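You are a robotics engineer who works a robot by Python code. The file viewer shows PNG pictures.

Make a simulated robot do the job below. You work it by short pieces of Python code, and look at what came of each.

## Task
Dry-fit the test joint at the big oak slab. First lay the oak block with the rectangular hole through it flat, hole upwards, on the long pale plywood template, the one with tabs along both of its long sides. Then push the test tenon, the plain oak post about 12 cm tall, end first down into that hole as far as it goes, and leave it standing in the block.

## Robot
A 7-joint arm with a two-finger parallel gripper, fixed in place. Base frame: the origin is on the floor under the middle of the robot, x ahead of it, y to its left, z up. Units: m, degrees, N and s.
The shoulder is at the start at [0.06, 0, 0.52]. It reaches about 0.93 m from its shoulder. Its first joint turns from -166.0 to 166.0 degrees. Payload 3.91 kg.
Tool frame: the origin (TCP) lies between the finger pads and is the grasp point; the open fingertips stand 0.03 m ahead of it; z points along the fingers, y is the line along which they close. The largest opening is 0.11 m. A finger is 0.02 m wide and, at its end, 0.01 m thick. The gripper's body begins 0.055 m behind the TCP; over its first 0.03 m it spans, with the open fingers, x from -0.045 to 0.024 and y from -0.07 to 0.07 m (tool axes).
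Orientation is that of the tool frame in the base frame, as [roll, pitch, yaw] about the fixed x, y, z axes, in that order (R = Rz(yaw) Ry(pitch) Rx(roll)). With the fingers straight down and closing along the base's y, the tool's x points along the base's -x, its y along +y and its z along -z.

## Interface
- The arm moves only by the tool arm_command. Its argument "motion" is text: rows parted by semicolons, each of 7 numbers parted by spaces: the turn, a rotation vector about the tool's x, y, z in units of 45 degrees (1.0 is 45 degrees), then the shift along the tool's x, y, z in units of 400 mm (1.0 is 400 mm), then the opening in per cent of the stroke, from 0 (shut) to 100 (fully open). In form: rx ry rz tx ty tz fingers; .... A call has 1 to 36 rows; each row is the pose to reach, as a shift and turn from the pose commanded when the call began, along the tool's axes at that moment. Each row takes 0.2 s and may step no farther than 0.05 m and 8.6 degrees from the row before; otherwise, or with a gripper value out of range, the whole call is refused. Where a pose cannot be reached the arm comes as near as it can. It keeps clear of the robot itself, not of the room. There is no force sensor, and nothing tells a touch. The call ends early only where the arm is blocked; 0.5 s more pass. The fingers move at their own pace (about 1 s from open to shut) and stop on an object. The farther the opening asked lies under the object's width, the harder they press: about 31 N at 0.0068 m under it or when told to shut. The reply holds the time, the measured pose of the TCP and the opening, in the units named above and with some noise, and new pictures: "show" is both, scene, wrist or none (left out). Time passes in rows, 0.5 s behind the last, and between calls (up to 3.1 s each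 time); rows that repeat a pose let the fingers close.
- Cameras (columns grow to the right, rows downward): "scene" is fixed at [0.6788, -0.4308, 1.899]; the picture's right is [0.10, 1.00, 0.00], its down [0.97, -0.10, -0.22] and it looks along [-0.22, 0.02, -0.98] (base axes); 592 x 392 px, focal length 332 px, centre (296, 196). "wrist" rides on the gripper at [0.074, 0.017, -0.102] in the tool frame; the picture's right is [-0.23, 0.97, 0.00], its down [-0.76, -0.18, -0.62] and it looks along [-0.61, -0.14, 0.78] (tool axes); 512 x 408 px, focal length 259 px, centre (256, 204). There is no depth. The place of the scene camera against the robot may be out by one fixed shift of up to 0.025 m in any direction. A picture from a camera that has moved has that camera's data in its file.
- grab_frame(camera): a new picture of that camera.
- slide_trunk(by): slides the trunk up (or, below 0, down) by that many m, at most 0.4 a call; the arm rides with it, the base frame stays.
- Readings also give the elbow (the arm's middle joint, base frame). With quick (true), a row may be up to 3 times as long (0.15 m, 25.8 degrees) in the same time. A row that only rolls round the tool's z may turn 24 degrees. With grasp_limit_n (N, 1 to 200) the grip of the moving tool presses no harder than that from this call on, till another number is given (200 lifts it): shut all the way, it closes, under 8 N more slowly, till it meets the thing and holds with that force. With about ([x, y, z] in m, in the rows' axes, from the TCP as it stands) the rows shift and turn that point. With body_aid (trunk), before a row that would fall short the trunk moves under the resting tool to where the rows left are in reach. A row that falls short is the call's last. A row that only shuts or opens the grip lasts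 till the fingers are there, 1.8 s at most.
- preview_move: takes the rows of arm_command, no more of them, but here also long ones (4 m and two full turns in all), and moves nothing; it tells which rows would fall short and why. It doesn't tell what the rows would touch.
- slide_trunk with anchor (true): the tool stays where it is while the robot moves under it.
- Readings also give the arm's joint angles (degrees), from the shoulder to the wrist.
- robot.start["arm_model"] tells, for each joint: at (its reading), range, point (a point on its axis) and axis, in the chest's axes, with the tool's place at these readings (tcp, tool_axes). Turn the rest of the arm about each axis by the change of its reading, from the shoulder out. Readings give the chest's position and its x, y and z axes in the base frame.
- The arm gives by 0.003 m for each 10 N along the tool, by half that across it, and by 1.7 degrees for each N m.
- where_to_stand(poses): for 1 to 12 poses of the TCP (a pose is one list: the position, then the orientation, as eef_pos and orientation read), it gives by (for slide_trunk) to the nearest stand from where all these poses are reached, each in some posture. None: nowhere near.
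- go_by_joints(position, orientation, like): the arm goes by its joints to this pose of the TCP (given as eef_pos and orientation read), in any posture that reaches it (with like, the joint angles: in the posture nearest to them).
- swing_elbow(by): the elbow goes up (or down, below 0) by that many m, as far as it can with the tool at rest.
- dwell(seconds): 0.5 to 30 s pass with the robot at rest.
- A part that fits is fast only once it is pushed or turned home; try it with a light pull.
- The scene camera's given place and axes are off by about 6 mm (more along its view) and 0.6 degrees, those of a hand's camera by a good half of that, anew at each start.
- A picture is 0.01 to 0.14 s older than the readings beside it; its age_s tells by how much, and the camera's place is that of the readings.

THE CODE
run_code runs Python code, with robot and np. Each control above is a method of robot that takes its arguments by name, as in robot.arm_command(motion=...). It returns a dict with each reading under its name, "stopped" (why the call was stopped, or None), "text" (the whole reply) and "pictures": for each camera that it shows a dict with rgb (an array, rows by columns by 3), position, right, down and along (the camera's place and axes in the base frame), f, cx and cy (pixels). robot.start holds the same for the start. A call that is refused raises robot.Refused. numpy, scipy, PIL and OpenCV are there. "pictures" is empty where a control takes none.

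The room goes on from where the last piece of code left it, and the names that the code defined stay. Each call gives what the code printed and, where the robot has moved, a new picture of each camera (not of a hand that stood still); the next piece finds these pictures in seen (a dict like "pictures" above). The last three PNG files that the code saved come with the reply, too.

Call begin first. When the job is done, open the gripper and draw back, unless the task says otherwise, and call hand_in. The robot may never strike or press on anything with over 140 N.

Request:
begin()

```text
The code runs in /workdir/runs/start0.
time: 0.0
eef_pos: [0.4493, 0.0049, 0.8303]
orientation: [180.0, -0.1, 179.9]
finger_gap: 0.11
joint angles: [27.5, 6.3, 32.7, 65.7, -3.6, 108.9, 4.0]
elbow: [0.1346, -0.0161, 0.887]
trunk travel left (down, up): [-0.075, 0.115]
chest position: [-0.0, -0.0003, 0.5194]
chest axes: [[1.0, 0.0, -0.0014], [0.0, 1.0, -0.001], [0.0014, 0.001, 1.0]]
at 0 s; pictures: scene, wrist
```

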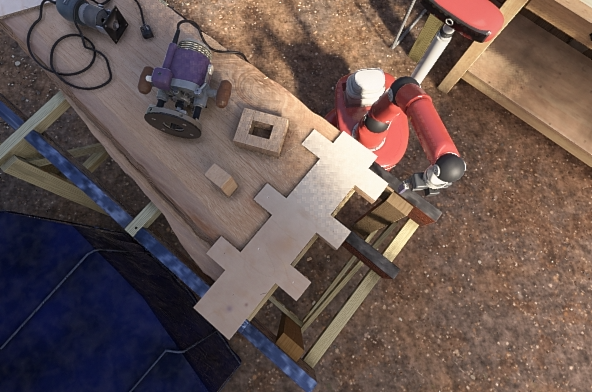

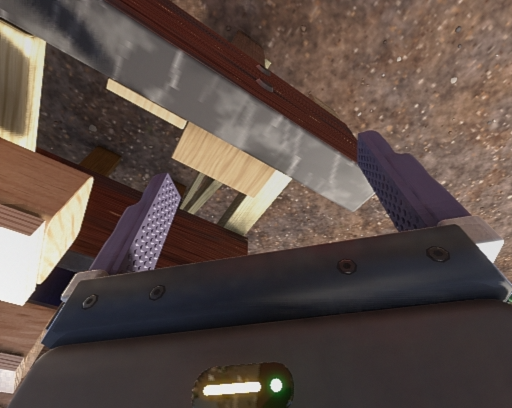

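```python
from PIL import Image
import cv2
s=robot.start
print({k:v for k,v in s.items() if k not in('pictures',)})
for n,p in s['pictures'].items():
    print(n,{k:v for k,v in p.items() if k!='rgb'})
im=Image.fromarray(s['pictures']['scene']['rgb'])
im.resize((1776,1176),Image.BICUBIC).save('a.png')
im.crop((170,80,410,260)).resize((1440,1080),Image.BICUBIC).save('b.png')
```

```text
{'stopped': None, 'text': 'time: 0.0\neef_pos: [0.4493, 0.0049, 0.8303]\norientation: [180.0, -0.1, 179.9]\nfinger_gap: 0.11\njoint angles: [27.5, 6.3, 32.7, 65.7, -3.6, 108.9, 4.0]\nelbow: [0.1346, -0.0161, 0.887]\ntrunk travel left (down, up): [-0.075, 0.115]\nchest position: [-0.0, -0.0003, 0.5194]\nchest axes: [[1.0, 0.0, -0.0014], [0.0, 1.0, -0.001], [0.0014, 0.001, 1.0]]', 'time': 0.0, 'eef_pos': [0.4493, 0.0049, 0.8303], 'orientation': [180.0, -0.1, 179.9], 'finger_gap': 0.11, 'joint angles': [27.5, 6.3, 32.7, 65.7, -3.6, 108.9, 4.0], 'elbow': [0.1346, -0.0161, 0.887], 'trunk travel left (down, up)': [-0.075, 0.115], 'chest position': [-0.0, -0.0003, 0.5194], 'chest axes': [[1.0, 0.0, -0.0014], [0.0, 1.0, -0.001], [0.0014, 0.001, 1.0]], 'arm_model': {'at': [27.49, 6.31, 32.73, 65.7, -3.57, 108.91, 3.95], 'range': [[-164.0, 164.0], [-84.0, 118.0], [-147.0, 147.0], [2.0, 147.0], [-164.0, 164.0], [-115.0, 115.0], [-172.0, 172.0]], 'point': [[0.0595, -0.0003, -0.1672], [0.0593, -0.0005, 0.0003], [0.0701, -0.0063, 0.112], [0.133, -0.0163, 0.369], [0.2251, -0.0125, 0.441], [0.4467, 0.0026, 0.5176], [0.4469, 0.0027, 0.4476]], 'axis': [[0.0014, 0.001, -1.0], [0.4616, 0.8871, 0.0015], [0.0961, -0.0517, 0.994], [-0.0886, 0.9942, 0.0603], [0.9431, 0.0642, 0.3262], [-0.0684, 0.9977, 0.0014], [0.0022, 0.0016, -1.0]], 'slides': [False, False, False, False, False, False, False], 'tcp': [0.4472, 0.003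, 0.3126], 'tool_axes': [[-1.0, 0.0005, -0.0022], [0.0005, 1.0, 0.0016], [0.0022, 0.0016, -1.0]]}}
scene {'position': array([ 0.6788, -0.4308,  1.899 ]), 'right': array([0.0978, 0.9952, 0.    ]), 'down': array([ 0.9709, -0.0954, -0.2195]), 'along': array([-0.2185,  0.0215, -0.9756]), 'f': 332.3, 'cx': 296.0, 'cy': 196.0, 'age_s': 0.031}
wrist {'position': array([0.3754, 0.0218, 0.9324]), 'right': array([ 0.2271,  0.9738, -0.0018]), 'down': array([ 0.7615, -0.1765,  0.6237]), 'along': array([ 0.607 , -0.143 , -0.7817]), 'f': 258.9, 'cx': 256.0, 'cy': 204.0, 'age_s': 0.029}
at 0 s; pictures: a.png, b.png
```

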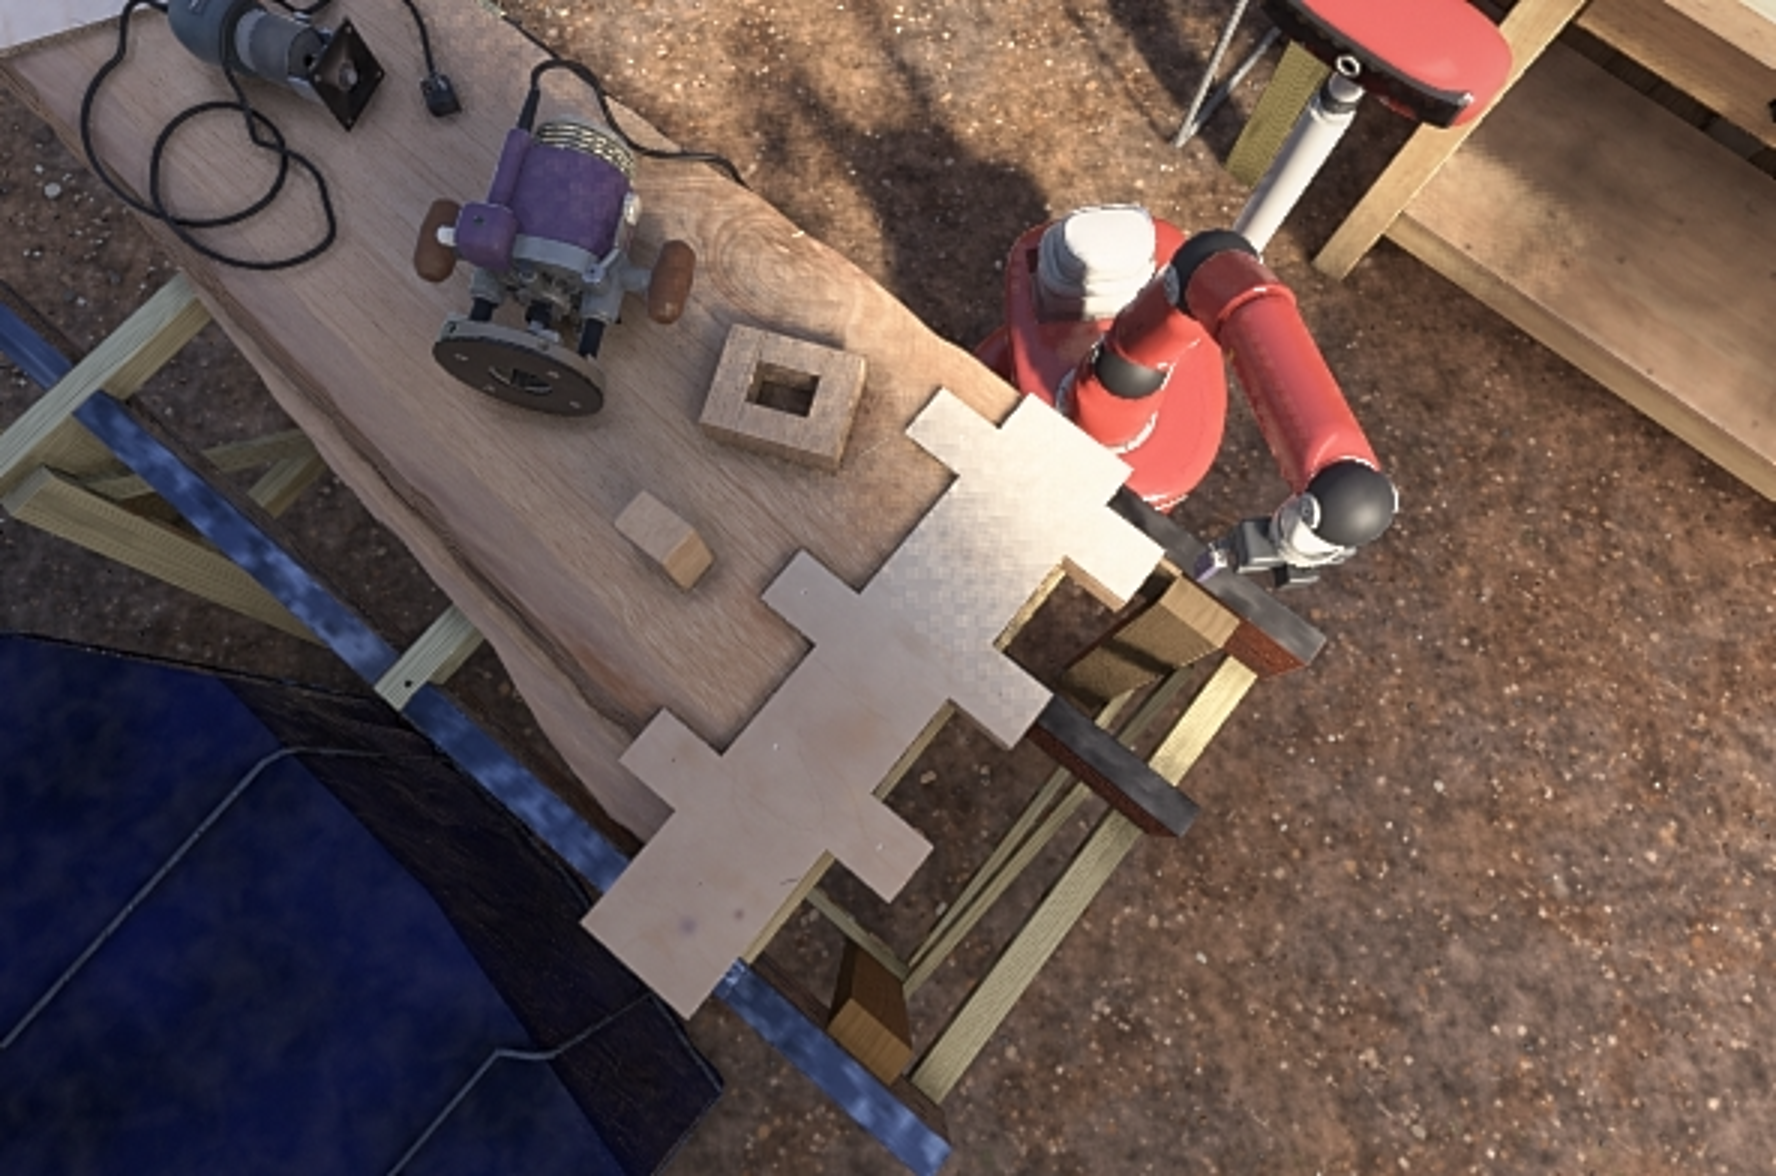

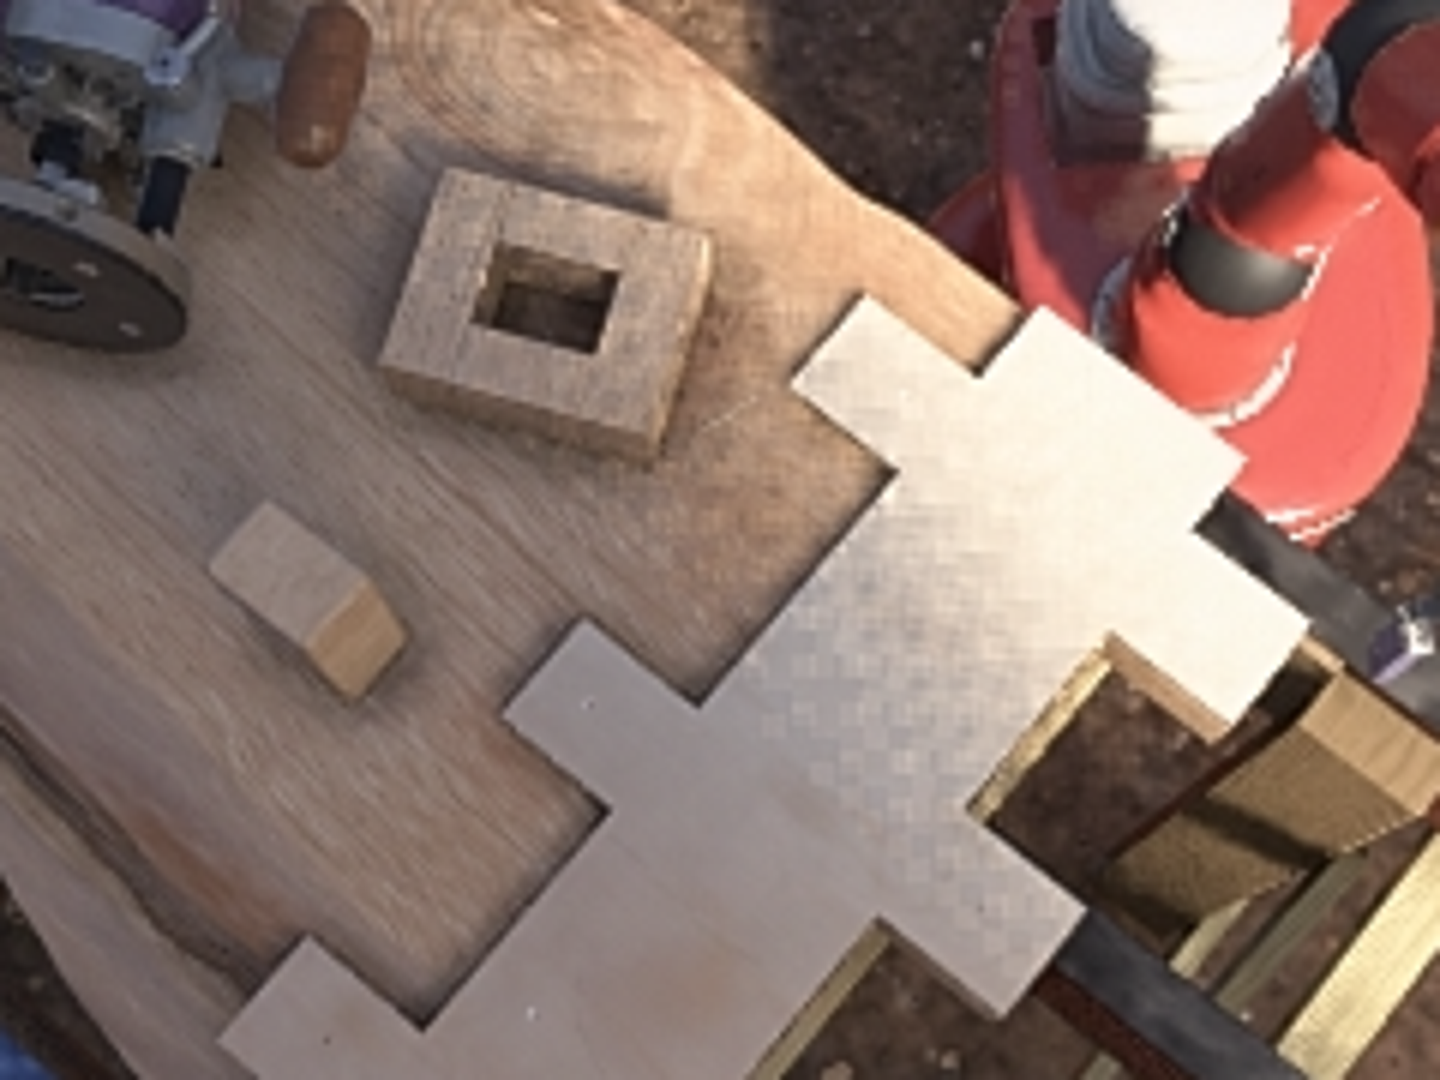

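```python
from scipy.spatial.transform import Rotation as Ro
import json
def RR(o): return Ro.from_euler('xyz',o,degrees=True).as_matrix()
def ray(p,u,v):
    d=np.array(p['along'])+(u-p['cx'])/p['f']*np.array(p['right'])+(v-p['cy'])/p['f']*np.array(p['down'])
    return np.array(p['position']),d/np.linalg.norm(d)
def onz(p,u,v,z):
    o,d=ray(p,u,v); return o+d*(z-o[2])/d[2]
def proj(p,X):
    q=np.array(X)-np.array(p['position'])
    w=q@np.array(p['along'])
    return np.stack([p['cx']+p['f']*(q@np.array(p['right']))/w,p['cy']+p['f']*(q@np.array(p['down']))/w],-1)
def tri(obs):
    A=np.zeros((3,3));b=np.zeros(3)
    for p,u,v in obs:
        o,d=ray(p,u,v);M=np.eye(3)-np.outer(d,d);A+=M;b+=M@o
    X=np.linalg.solve(A,b)
    return X,[np.round(proj(p,X)-[u,v],1) for p,u,v in obs]
def zoom(p,box,k,name,grid=0):
    im=Image.fromarray(p['rgb'] if isinstance(p,dict) else p).crop(box)
    im=im.resize((im.width*k,im.height*k),Image.BICUBIC); im.save(name); return im
S0=s['pictures']['scene'];W0=s['pictures']['wrist']
zoom(W0,(0,0,512,408),3,'a.png')
r=robot.slide_trunk(by=0.11)
print(r['text'])
```

```text
time: 1.8
eef_pos: [0.4493, 0.0035, 0.94]
orientation: [-179.9, -0.2, 179.9]
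finger_gap: 0.11
joint angles: [26.6, 6.4, 31.8, 65.3, -3.6, 109.2, 3.9]
elbow: [0.1367, -0.0139, 0.9947]
trunk travel left (down, up): [-0.185, 0.005]
chest position: [0.0006, -0.0004, 0.6281]
chest axes: [[1.0, 0.0, -0.0014], [0.0, 1.0, -0.001], [0.0014, 0.001, 1.0]]
at 2 s; pictures: scene, wrist, a.png
```

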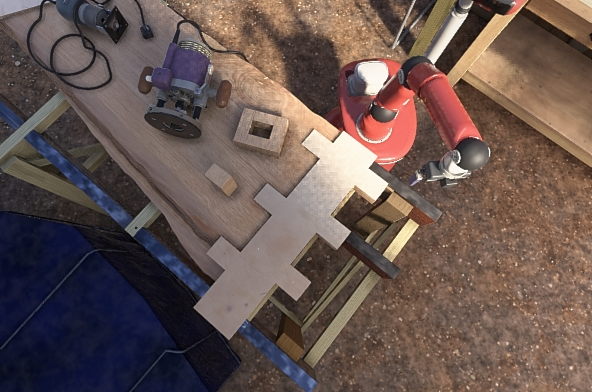

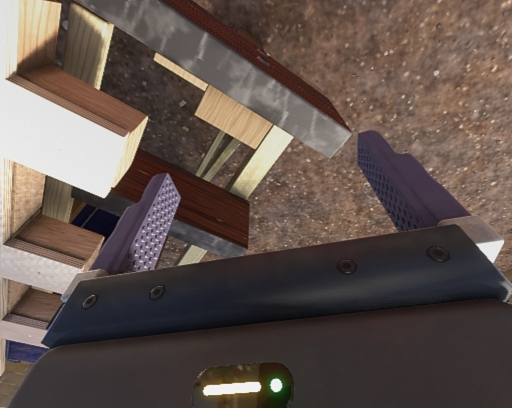

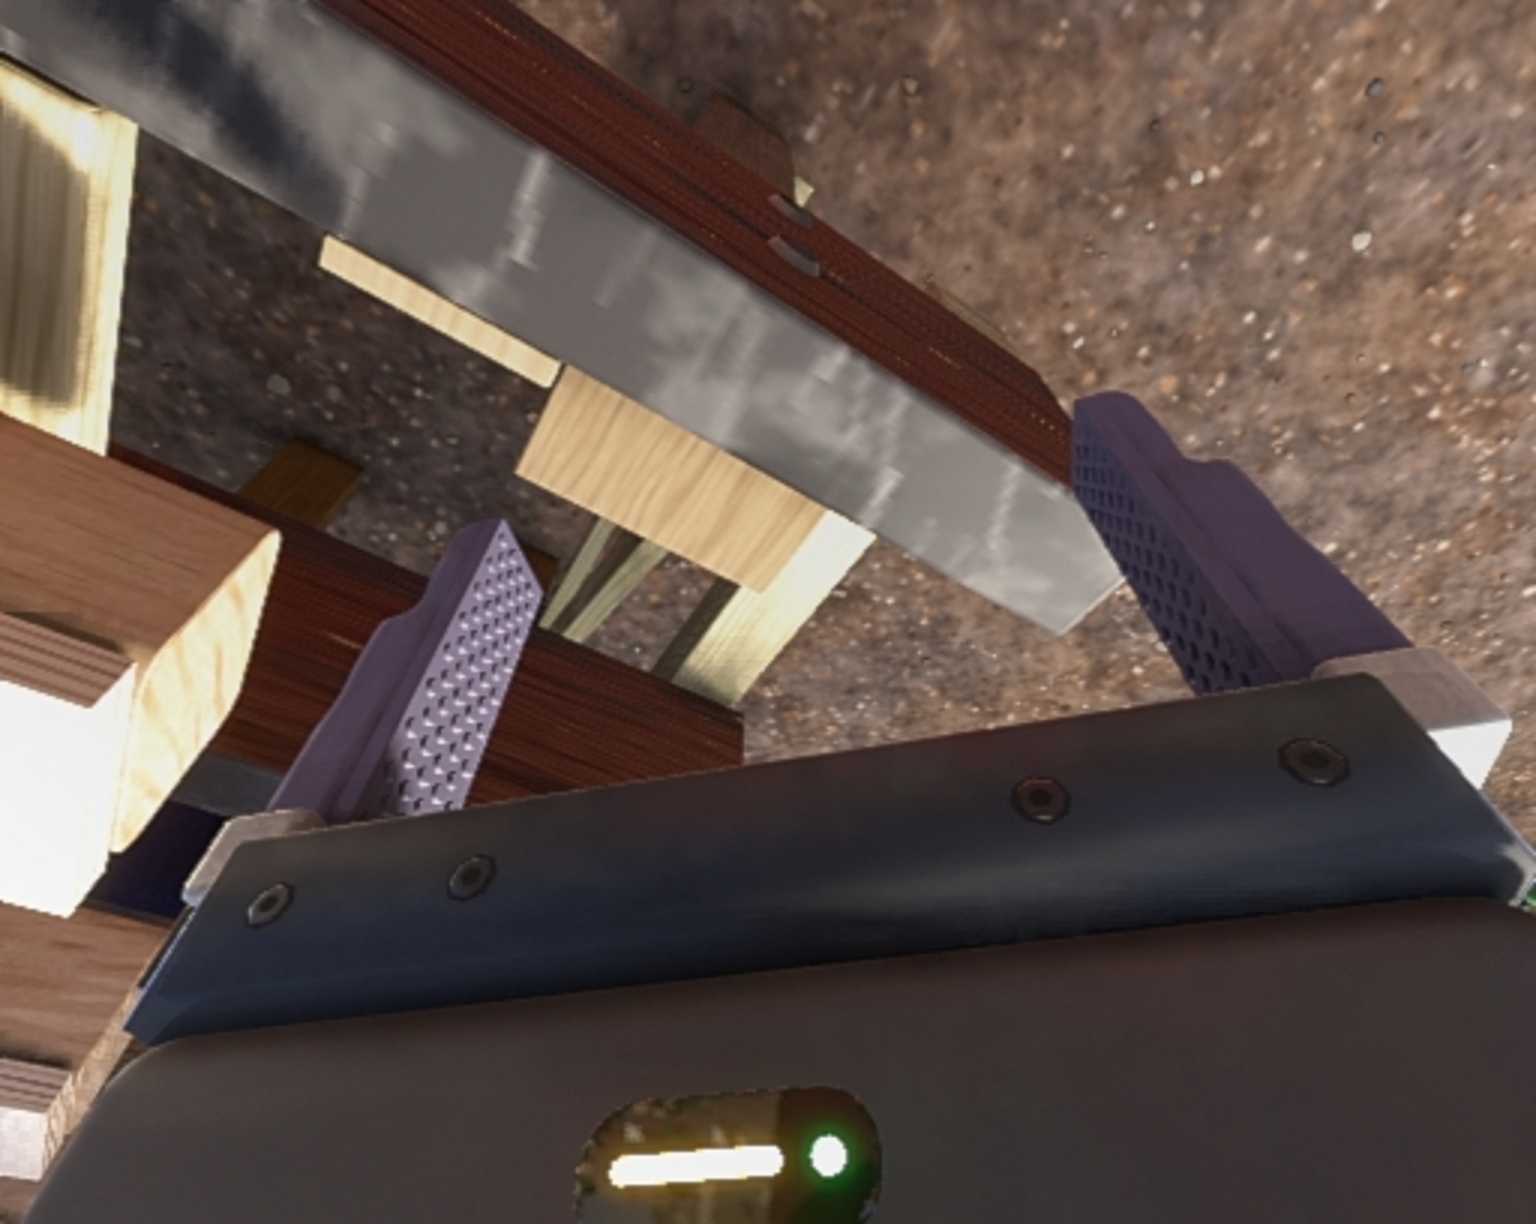

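```python
W1=seen['wrist'];S1=seen['scene']
print({k:v for k,v in W1.items() if k!='rgb'})
# tab corners (top)
print(tri([(W1,127,137),(W0,94/3,709/3),(S0,1163/3,549/3)]))
print(tri([(W1,127,137),(W0,94/3,709/3)]))
print(tri([(W1,106,195),(W0,72/3,917/3),(S0,1125/3,600/3)]))
print(tri([(W1,106,195),(W0,72/3,917/3)]))
print(tri([(W1,331,157),(W0,1060/3,633/3),(S0,1308/3,665/3)]))
print(tri([(W1,331,157),(W0,1060/3,633/3)]))
```

```text
{'position': array([0.3755, 0.0218, 1.0431]), 'right': array([ 0.2282,  0.9736, -0.001 ]), 'down': array([ 0.7616, -0.1779,  0.6231]), 'along': array([ 0.6065, -0.143 , -0.7822]), 'f': 258.9, 'cx': 256.0, 'cy': 204.0, 'age_s': 0.026}
(array([ 0.43430819, -0.10163199,  0.84707117]), [array([-4.5, -2.4]), array([-5.3, -3.4]), array([1.2, 1.4])])
(array([ 0.43604384, -0.0984261 ,  0.84867154]), [array([-0.5, -0.4]), array([1.1, 0.6])])
(array([ 0.48460479, -0.15175928,  0.84655825]), [array([-2.2,  0. ]), array([-3.7, -3.1]), array([1. , 0.9])])
(array([ 0.48400773, -0.14697355,  0.84930844]), [array([0.6, 0.3]), array([-1.1, -0.3])])
(array([0.55911423, 0.0788672 , 0.73480765]), [array([-1.5,  0.1]), array([ 0.7, -0.4]), array([0.4, 0. ])])
(array([0.56091076, 0.07992678, 0.73288017]), [array([-0.9,  0.4]), array([ 1.2, -0.5])])
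at 2 s; pictures: none, as the robot has not moved
```

```python
def b6(x,y): return 170+x/6,80+y/6
for z in (0.87,0.88):
    B=np.array([onz(S0,*b6(*q),z) for q in [(445,168),(712,232),(655,438),(380,362)]]);print('block',B.round(3),np.linalg.norm(B-np.roll(B,1,0),axis=1))
    H=np.array([onz(S0,*b6(*q),z) for q in [(497,242),(622,272),(597,354),(471,322)]]);print('hole',H.round(3),np.linalg.norm(H-np.roll(H,1,0),axis=1))
print([onz(S0,*b6(*q),0.83).round(3) for q in [(652,466),(392,395)]])
T=np.array([onz(S0,*b6(*q),0.95) for q in [(268,500),(368,580),(308,648),(208,568)]]);print('ten',T.round(3),np.linalg.norm(T-np.roll(T,1,0),axis=1))
print([onz(S0,*b6(*q),0.83).round(3) for q in [(408,638),(354,700)]])
TP=np.array([onz(S0,x/3,y/3,0.847) for x,y in [(1030,394),(1132,470),(1108,502),(1163,549),(1125,600),(1065,556),(992,645),(1053,695),(1010,746),(950,700),(872,793),(932,848),(892,901),(828,850),(690,1018),(582,918),(673,808),(620,760),(664,707),(722,754),(814,642),(761,597),(803,548),(860,594),(958,474),(906,432),(943,387),(1000,428)]])
print(TP.round(3))
print('slab edge',[onz(S0,x/3,y/3,0.83).round(3) for x,y in [(1020,398),(940,337),(750,190),(500,20)]])
print('router',[onz(S0,x/3,y/3,0.90).round(3) for x,y in [(690,260),(670,320),(603,400),(435,350),(620,140)]])
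AM=s['arm_model']
q0=np.array(AM['at']);PT=np.array(AM['point']);AX=np.array(AM['axis']);AX/=np.linalg.norm(AX,axis=1)[:,None]
RG=np.array(AM['range'])
CH=np.array([0.0006,-0.0004,0.6281]);CR=np.array(s['chest axes']).T
def fk(q,ch=None):
    ch=CH if ch is None else ch
    R=np.eye(3);t=np.zeros(3);pts=[]
    for i in range(7):
        pts.append(R@PT[i]+t)
        Ri=Ro.from_rotvec(AX[i]*np.radians(q[i]-q0[i])).as_matrix()
        t=t+R@(PT[i]-Ri@PT[i]);R=R@Ri
    p=R@np.array(AM['tcp'])+t;Rt=R@np.array(AM['tool_axes']).T
    return CR@p+ch,CR@Rt,np.array(pts)@CR.T+ch
print(fk(r['joint angles']))
```

```text
block [[ 0.128 -0.552  0.87 ]
 [ 0.182 -0.407  0.87 ]
 [ 0.3   -0.449  0.87 ]
 [ 0.241 -0.595  0.87 ]] [0.12049462 0.1553415  0.12516819 0.15794805]
hole [[ 0.176 -0.526  0.87 ]
 [ 0.201 -0.459  0.87 ]
 [ 0.248 -0.476  0.87 ]
 [ 0.222 -0.544  0.87 ]] [0.04947261 0.072242   0.05029044 0.07241597]
block [[ 0.134 -0.551  0.88 ]
 [ 0.187 -0.407  0.88 ]
 [ 0.303 -0.449  0.88 ]
 [ 0.245 -0.594  0.88 ]] [0.11932363 0.15383187 0.12395179 0.15641308]
hole [[ 0.181 -0.526  0.88 ]
 [ 0.205 -0.458  0.88 ]
 [ 0.252 -0.476  0.88 ]
 [ 0.227 -0.543  0.88 ]] [0.04899183 0.07153994 0.04980171 0.07171222]
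[array([ 0.301, -0.453,  0.83 ]), array([ 0.244, -0.596,  0.83 ])]
ten [[ 0.343 -0.642  0.95 ]
 [ 0.389 -0.595  0.95 ]
 [ 0.421 -0.626  0.95 ]
 [ 0.375 -0.674  0.95 ]] [0.0449228  0.06623659 0.0445135  0.06572326]
[array([ 0.388, -0.596,  0.83 ]), array([ 0.42 , -0.627,  0.83 ])]
[[ 0.235 -0.226  0.847]
 [ 0.336 -0.125  0.847]
 [ 0.37  -0.157  0.847]
 [ 0.429 -0.105  0.847]
 [ 0.481 -0.154  0.847]
 [ 0.426 -0.212  0.847]
 [ 0.516 -0.303  0.847]
 [ 0.576 -0.246  0.847]
 [ 0.624 -0.297  0.847]
 [ 0.57  -0.354  0.847]
 [ 0.658 -0.445  0.847]
 [ 0.719 -0.39   0.847]
 [ 0.766 -0.435  0.847]
 [ 0.71  -0.495  0.847]
 [ 0.857 -0.644  0.847]
 [ 0.752 -0.747  0.847]
 [ 0.653 -0.651  0.847]
 [ 0.599 -0.703  0.847]
 [ 0.548 -0.655  0.847]
 [ 0.603 -0.597  0.847]
 [ 0.494 -0.492  0.847]
 [ 0.44  -0.545  0.847]
 [ 0.39  -0.496  0.847]
 [ 0.447 -0.438  0.847]
 [ 0.322 -0.318  0.847]
 [ 0.267 -0.37   0.847]
 [ 0.217 -0.323  0.847]
 [ 0.272 -0.265  0.847]]
slab edge [array([ 0.232, -0.235,  0.83 ]), array([ 0.147, -0.318,  0.83 ]), array([-0.067, -0.525,  0.83 ]), array([-0.339, -0.822,  0.83 ])]
router [array([ 0.062, -0.591,  0.9  ]), array([ 0.133, -0.617,  0.9  ]), array([ 0.219, -0.693,  0.9  ]), array([ 0.143, -0.872,  0.9  ]), array([-0.097, -0.662,  0.9  ])]
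(array([0.44830138, 0.00269099, 0.94139594]), array([[-1.00000307e+00,  8.12055804e-04,  5.10214987e-04],
       [ 8.06876144e-04,  1.00000145e+00, -5.08085371e-04],
       [-5.11425223e-04, -5.08770992e-04, -1.00000492e+00]]), array([[ 5.98659200e-02, -8.67200000e-04,  4.60817000e-01],
       [ 5.99009207e-02, -8.99160197e-04,  6.28317480e-01],
       [ 7.11011935e-02, -6.49514080e-03,  7.39988631e-01],
       [ 1.34924278e-01, -1.60486224e-02,  9.96778343e-01],
       [ 2.26788256e-01, -1.22501731e-02,  1.06907955e+00],
       [ 4.48147770e-01,  2.72320142e-03,  1.14639719e+00],
       [ 4.48229470e-01,  2.67558100e-03,  1.07639679e+00]]))
at 2 s; pictures: none, as the robot has not moved
```

```python
from scipy.spatial.transform import Slerp
class C: pass
C.p=np.array(r['eef_pos']);C.R=RR(r['orientation']);C.g=100;C.last=r
LOG=[]
def ori(az,tilt=0,flip=False):
    # az: heading (deg) the camera looks to / tool leans to; tilt from straight down
    R=Ro.from_euler('z',az,degrees=True).as_matrix()@Ro.from_euler('y',-tilt,degrees=True).as_matrix()@np.diag([-1.,1,-1])
    if flip: R=R@np.diag([-1.,-1,1])
    return R
def eul(R): return Ro.from_matrix(R).as_euler('xyz',degrees=True)
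def path(wps,ds=0.03,da=6):
    out=[];p,R=C.p,C.R
    for p1,R1 in wps:
        p1=np.array(p1,float);rv=Ro.from_matrix(R.T@R1).as_rotvec()
        n=max(1,int(np.ceil(np.linalg.norm(p1-p)/ds)),int(np.ceil(np.degrees(np.linalg.norm(rv))/da)))
        for i in range(1,n+1): out.append((p+(p1-p)*i/n,R@Ro.from_rotvec(rv*i/n).as_matrix()))
        p,R=p1,R1
    return out
def rows(ps,g):
    L=[]
    for p,R in ps:
        rv=np.degrees(Ro.from_matrix(C.R.T@R).as_rotvec())/45;t=C.R.T@(p-C.p)/0.4
        L.append(' '.join('%.5f'%x for x in [*rv,*t])+' %.2f'%g)
    return '; '.join(L)
def rep(r):
    p=np.array(r['eef_pos']);R=RR(r['orientation'])
    print('t',r['time'],'pos',p,'err mm',((p-C.p)*1000).round(1),'rot err',np.degrees(Ro.from_matrix(R@C.R.T).as_rotvec()).round(2),'gap',r['finger_gap'],'q',r['joint angles'],'elb',r['elbow'],'chest',r['chest position'][2],'stopped',r['stopped'])
def go(wps,g=None,ds=0.03,da=6,hold=1,show='both',**kw):
    if g is not None: C.g=g
    ps=path(wps,ds,da);ps+= [ps[-1]]*hold
    while ps:
        ch,ps=ps[:36],ps[36:]
        r=robot.arm_command(motion=rows(ch,C.g),**({'show':show} if show and not ps else {}),**kw)
        C.p,C.R=ch[-1];C.last=r
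        if r['stopped'] or np.linalg.norm(np.array(r['eef_pos'])-C.p)>0.008:
            print('!!',r['text']);break
    rep(r);LOG.append(r);return r
def prev(wps,ds=0.06,da=15):
    r=robot.preview_move(motion=rows(path(wps,ds,da),C.g));print(r['text'])
wp=[((0.38,0,1.0),ori(0)),((0.37,-0.17,1.0),ori(-30)),((0.27,-0.30,1.0),ori(-65))]
prev(wp)
```

```text
would fall short: row 2, 3, 4, 5, 6, 7, 8 (row 2: joint 6 at its end (1 is at the shoulder); short by 0.028 m and 0.0 degrees; no clear posture reaches the last pose from here; it does with the tool turned by [6.0, -14.0, 0.0] degrees about the base axes; with body_aid the robot looks for a place from which the rows are in reach)
at 2 s; pictures: scene, wrist
```

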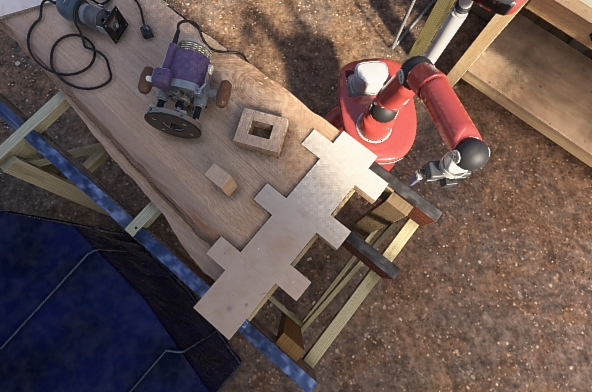

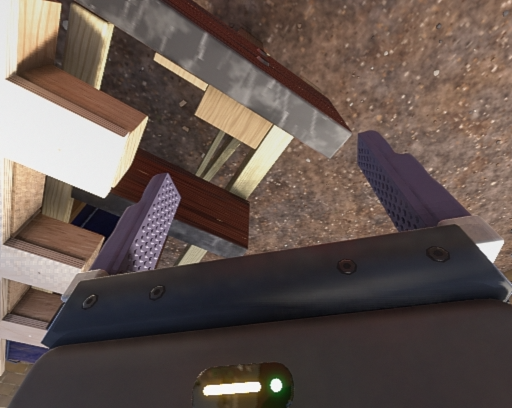

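```python
from scipy.optimize import least_squares
def ik(p,R,qi,w=0.002,margin=2):
    qi=np.array(qi,float)
    def f(q):
        a,Rt,pts=fk(q)
        return np.r_[(a-p)*10,Ro.from_matrix(Rt@R.T).as_rotvec()*2,w*np.radians(q-qi),0.02*(pts[3][2]-1.01)]
    lo,hi=RG[:,0]+margin,RG[:,1]-margin
    so=least_squares(f,np.clip(qi,lo+.01,hi-.01),bounds=(lo,hi),x_scale=30)
    a,Rt,pts=fk(so.x)
    return so.x.round(1),round(np.linalg.norm(a-p)*1000,1),round(np.degrees(np.linalg.norm(Ro.from_matrix(Rt@R.T).as_rotvec())),1),pts[3].round(2)
qi=[60,10,0,50,0,100,0]
for nm,p,R in [('look',(0.29,-0.33,1.0),ori(-65,25)),
 ('blk in',(0.173,-0.486,0.868),ori(-110.5,15)),('blk in up',(0.173,-0.486,0.94),ori(-110.5,15)),('blk in up',(0.173,-0.486,0.94),ori(-110.5,25)),
 ('blk out',(0.253,-0.516,0.868),ori(-110.5,25)),('blk out up',(0.253,-0.516,0.94),ori(-110.5,25)),('blk out up',(0.253,-0.516,0.94),ori(-110.5,35)),
 ('ten',(0.382,-0.634,0.92),ori(-44,45)),('ten',(0.382,-0.634,0.92),ori(-44,55)),('ten up',(0.382,-0.634,0.96),ori(-44,55)),('ten up',(0.382,-0.634,0.96),ori(-44,65)),
 ('ins',(0.37,-0.26,1.0),ori(-45,20)),('ins',(0.37,-0.26,1.0),ori(-135,55)),('ins',(0.37,-0.26,1.0),ori(45,55)),('ins',(0.37,-0.26,.93),ori(-135,55)),('ins',(0.37,-0.26,.93),ori(45,55)),('ins',(0.35,-0.24,.93),ori(-45,55))]:
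    print(nm,p,ik(np.array(p),R,qi))
wp=[((0.42,0,1.0),ori(0,25)),((0.40,-0.18,1.02),ori(-30,27)),((0.28,-0.34,1.02),ori(-65,27))]
prev(wp)
```

```text
look (0.29, -0.33, 1.0) (array([56.9, -2.7,  4.2, 67.5, -5. , 90.7, 11.2]), np.float64(0.0), np.float64(0.0), array([ 0.07, -0.02,  1.  ]))
blk in (0.173, -0.486, 0.868) (array([ 64.7,  12.4, -10.9,  70.8,  -6.3,  84.8,  35.2]), np.float64(0.0), np.float64(0.0), array([ 0.1 , -0.11,  0.99]))
blk in up (0.173, -0.486, 0.94) (array([ 66.2,  17.6, -11.4,  50.8,  -5. ,  99.4,  32.5]), np.float64(0.0), np.float64(0.0), array([ 0.11, -0.14,  0.97]))
blk in up (0.173, -0.486, 0.94) (array([ 62.6,  11.2, -10.4,  61.9, -13.1,  87. ,  36.4]), np.float64(0.0), np.float64(0.0), array([ 0.1 , -0.1 ,  0.99]))
blk out (0.253, -0.516, 0.868) (array([ 55.5,  17.9, -10.6,  65.3, -14.6,  79.5,  45.9]), np.float64(0.0), np.float64(0.0), array([ 0.14, -0.13,  0.97]))
blk out up (0.253, -0.516, 0.94) (array([ 56.9,  23.8, -11.5,  43.6, -12.4,  94.5,  40.8]), np.float64(0.0), np.float64(0.0), array([ 0.15, -0.16,  0.96]))
blk out up (0.253, -0.516, 0.94) (array([ 52.8,  17.3, -11. ,  56.7, -22.2,  82.1,  46.2]), np.float64(0.0), np.float64(0.0), array([ 0.14, -0.12,  0.97]))
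ten (0.382, -0.634, 0.92) (array([ 69.4,  43.2,   7.7,  20.2,  10.4,  74.6, -20.7]), np.float64(0.0), np.float64(0.0), array([ 0.16, -0.26,  0.88]))
ten (0.382, -0.634, 0.92) (array([ 73.3,  30.8,   9.5,  47.9,  18.3,  51.1, -28.3]), np.float64(0.0), np.float64(0.0), array([ 0.13, -0.21,  0.93]))
ten up (0.382, -0.634, 0.96) (array([ 71.7,  35.9,   9. ,  31.6,  15.3,  61.5, -23.8]), np.float64(0.0), np.float64(0.0), array([ 0.14, -0.24,  0.91]))
ten up (0.382, -0.634, 0.96) (array([ 76.3,  27.8,  12.9,  51.5,  24.4,  42.1, -33.3]), np.float64(0.0), np.float64(0.0), array([ 0.12, -0.2 ,  0.94]))
ins (0.37, -0.26, 1.0) (array([49.1,  0.8, 10.5, 62.2, -2.4, 97.1,  5.7]), np.float64(0.0), np.float64(0.0), array([ 0.09, -0.03,  1.  ]))
ins (0.37, -0.26, 1.0) (array([-13.5,  18.9, -49.2,  58.5, -43.9, 113. ,  83.2]), np.float64(0.0), np.float64(0.0), array([0.21, 0.01, 0.97]))
ins (0.37, -0.26, 1.0) (array([ 71.3,   9.7,  10.3,  65.4,  56.1, 112. , -86.6]), np.float64(0.0), np.float64(0.0), array([ 0.1 , -0.09,  0.99]))
ins (0.37, -0.26, 0.93) (array([ 12.8,  11. ,  -6.6,  75.6, -52. , 113. , 102.5]), np.float64(0.0), np.float64(0.0), array([ 0.16, -0.03,  0.99]))
ins (0.37, -0.26, 0.93) (array([ 67.9,   6.5,   5.4,  81.3,  53.6, 105.6, -98.4]), np.float64(0.0), np.float64(0.0), array([ 0.09, -0.07,  1.  ]))
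ins (0.35, -0.24, 0.93) (array([ 51.8, -26.9,   9.3, 111.5,   1.8,  40.1,   2.9]), np.float64(0.0), np.float64(0.0), array([-0.02,  0.11,  0.98]))
every row is in reach
at 2 s; pictures: scene, wrist
```

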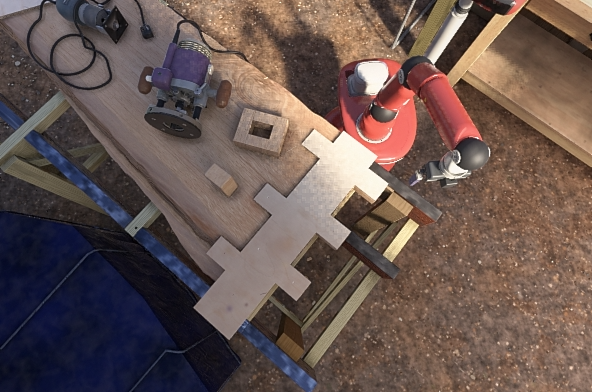

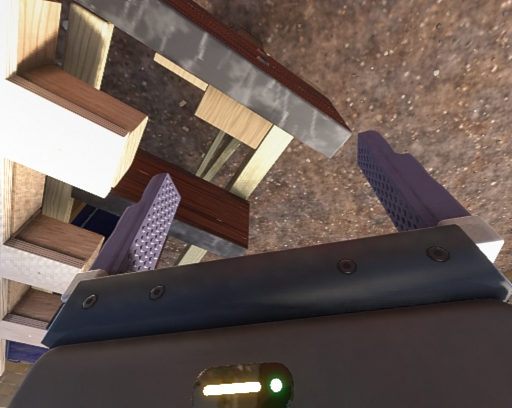

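```python
r=go(wp[:2]);V=[r['pictures']['wrist']]
zoom(V[-1],(0,0,512,408),2,'a.png')
r=go(wp[2:]);V.append(r['pictures']['wrist'])
zoom(V[-1],(0,0,512,408),3,'b.png')
```

```text
t 4.7 pos [ 0.3995 -0.1791  1.0202] err mm [-0.5  0.9  0.2] rot err [ 0.23 -0.13 -0.06] gap 0.11 q [41.0, -5.1, 11.4, 66.6, 1.0, 91.5, 0.9] elb [0.0703, 0.0017, 1.0045] chest 0.6281 stopped None
t 6.7 pos [ 0.2784 -0.3401  1.0192] err mm [-1.6 -0.1 -0.8] rot err [-0.03 -0.41  0.08] gap 0.11 q [52.2, -1.8, -2.8, 63.3, -4.3, 91.6, 8.9] elb [0.0754, -0.0213, 1.0034] chest 0.6287 stopped None
at 7 s; pictures: scene, wrist, a.png, b.png
```

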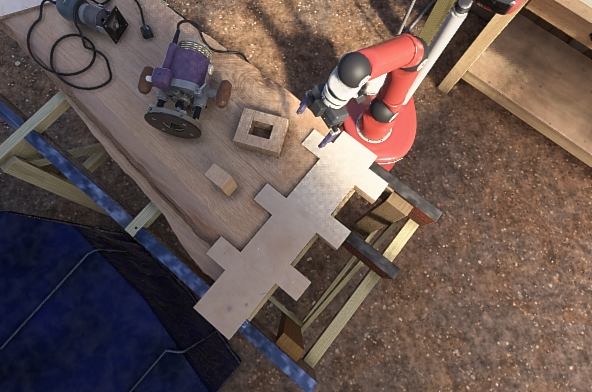

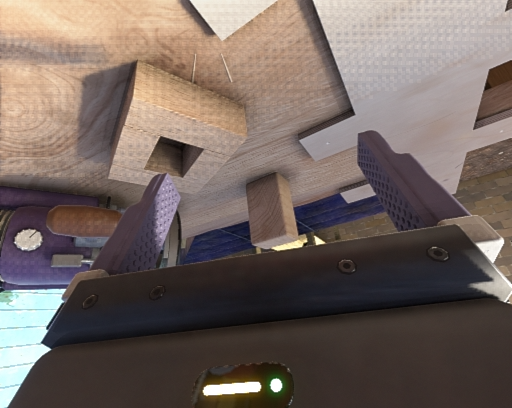

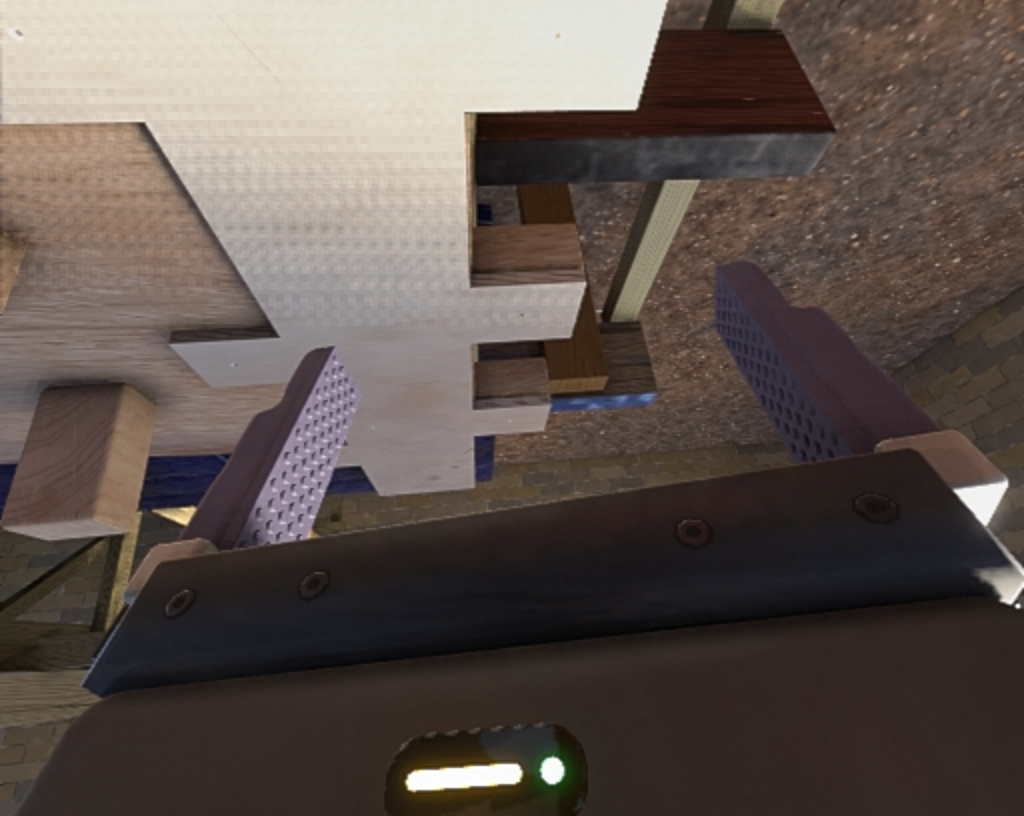

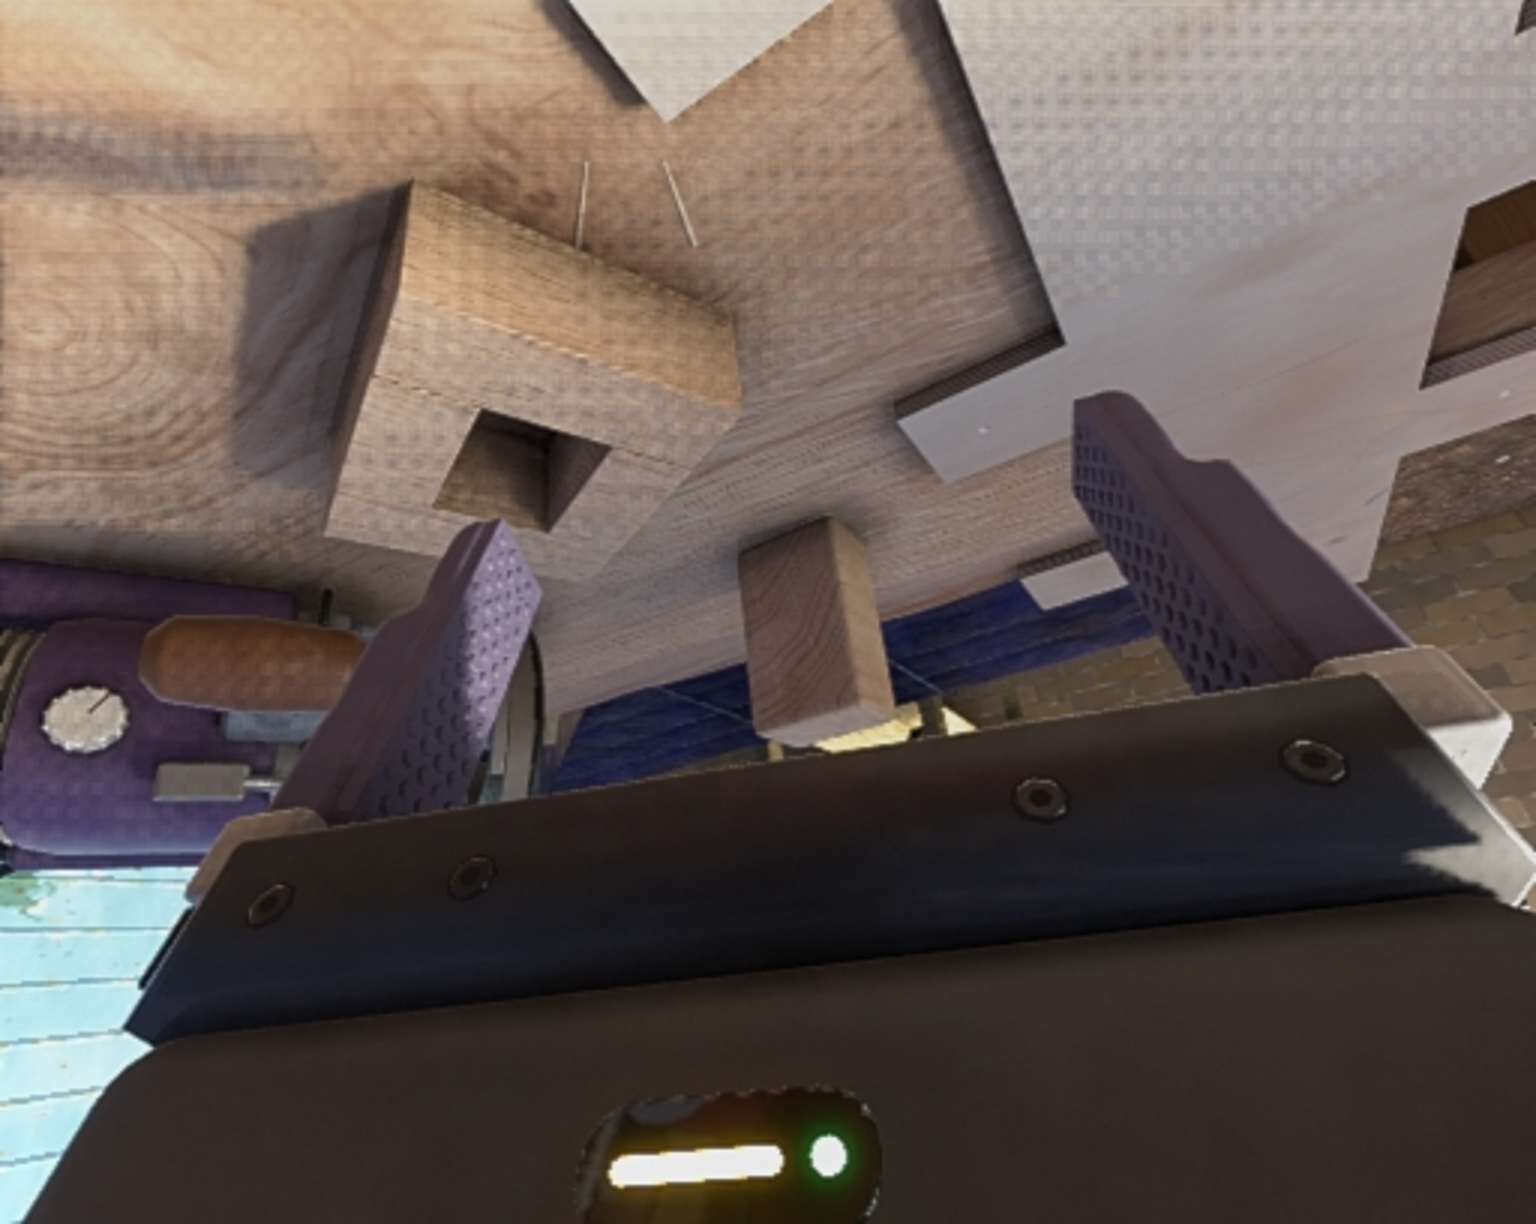

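```python
A=V[1];B=V[0]
def t3(x,y):return x/3,y/3
def t2(x,y):return x/2,y/2
def T(n,*o):
    X,e=tri(o);print(n,X.round(4),[list(map(float,x)) for x in e]);return X
T('blk c1',(A,*t3(400,281)),(S0,*b6(712,232)))
T('blk c2',(A,*t3(739,411)),(S0,*b6(655,438)))
T('blk c0',(A,*t3(325,536)),(S0,*b6(445,168)))
T('blk bot',(A,*t3(735,315)),(S0,*b6(652,466)))
for w,sc in [((481,408),(622,272)),((610,446),(597,354)),((549,532),(471,322)),((432,508),(497,242))]: T('hole',(A,*t3(*w)),(S0,*b6(*sc)))
T('tab',(A,*t3(897,422)),(B,*t2(170,344)),(S0,*t3(803,548)))
T('tab',(A,*t3(897,422)),(B,*t2(170,344)))
T('tab',(A,*t3(1066,345)),(B,*t2(279,337)))
T('tab',(A,*t3(945,483)),(B,*t2(211,387)))
T('tab',(A,*t3(668,122)),(S0,*t3(906,432)))
T('ten top',(A,*t3(857,703)),(B,*t2(95,515)),(S0,*b6(368,580)))
T('ten bot',(A,*t3(830,517)),(B,*t2(122,382)))
wp=[((0.22,-0.39,0.99),ori(-85,15))]
prev(wp)
```

```text
blk c1 [ 0.1983 -0.4058  0.8913] [[-6.7, 2.7], [0.6, 1.7]]
blk c2 [ 0.3085 -0.4478  0.8911] [[-1.0, 0.6], [0.2, 0.3]]
blk c0 [ 0.1444 -0.5499  0.8887] [[-4.4, 1.6], [0.2, 1.7]]
blk bot [ 0.3096 -0.4501  0.8435] [[-2.9, 1.9], [0.8, 0.9]]
hole [ 0.2162 -0.4568  0.8918] [[-4.5, 2.0], [0.5, 1.5]]
hole [ 0.2613 -0.4738  0.8917] [[-3.4, 1.8], [0.6, 1.2]]
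hole [ 0.2369 -0.5403  0.8901] [[-3.7, 1.8], [0.6, 1.6]]
hole [ 0.1911 -0.5238  0.8896] [[-3.9, 1.6], [0.4, 1.5]]
tab [ 0.3966 -0.4928  0.8524] [[-0.6, 0.4], [-4.0, 0.3], [0.9, 1.5]]
tab [ 0.4034 -0.5027  0.8437] [[0.2, 0.3], [-0.1, -0.3]]
tab [ 0.4572 -0.4428  0.8462] [[0.1, 0.1], [-0.0, -0.1]]
tab [ 0.4492 -0.5469  0.8462] [[0.3, 0.4], [-0.1, -0.4]]
tab [ 0.274  -0.3689  0.8586] [[-3.0, 2.2], [0.6, 0.7]]
ten top [ 0.3952 -0.5927  0.9541] [[-0.2, 0.1], [-3.8, 0.9], [0.6, 1.5]]
ten bot [ 0.3959 -0.5881  0.8424] [[-0.1, -0.3], [0.1, 0.3]]
every row is in reach
at 7 s; pictures: scene, wrist
```

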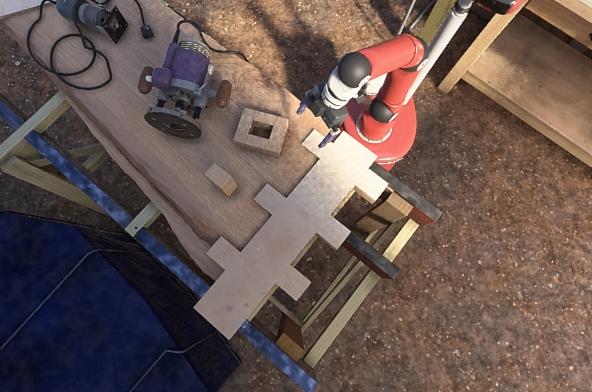

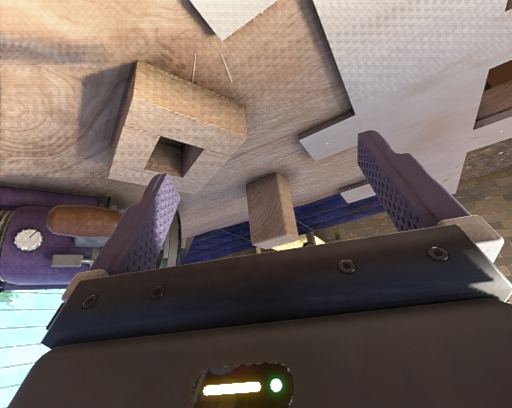

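```python
r=go(wp);V.append(r['pictures']['wrist'])
zoom(V[-1],(0,0,512,300),3,'a.png')
wp=[((0.225,-0.485,0.965),ori(-110.5,17))]
prev(wp)
```

```text
t 8.0 pos [ 0.2194 -0.389   0.9887] err mm [-0.6  1.  -1.3] rot err [ 0.22 -0.18 -0.05] gap 0.11 q [57.9, 6.8, -9.2, 56.1, -3.3, 103.1, 16.8] elb [0.0989, -0.0728, 0.9954] chest 0.6287 stopped None
every row is in reach
at 8 s; pictures: scene, wrist, a.png
```

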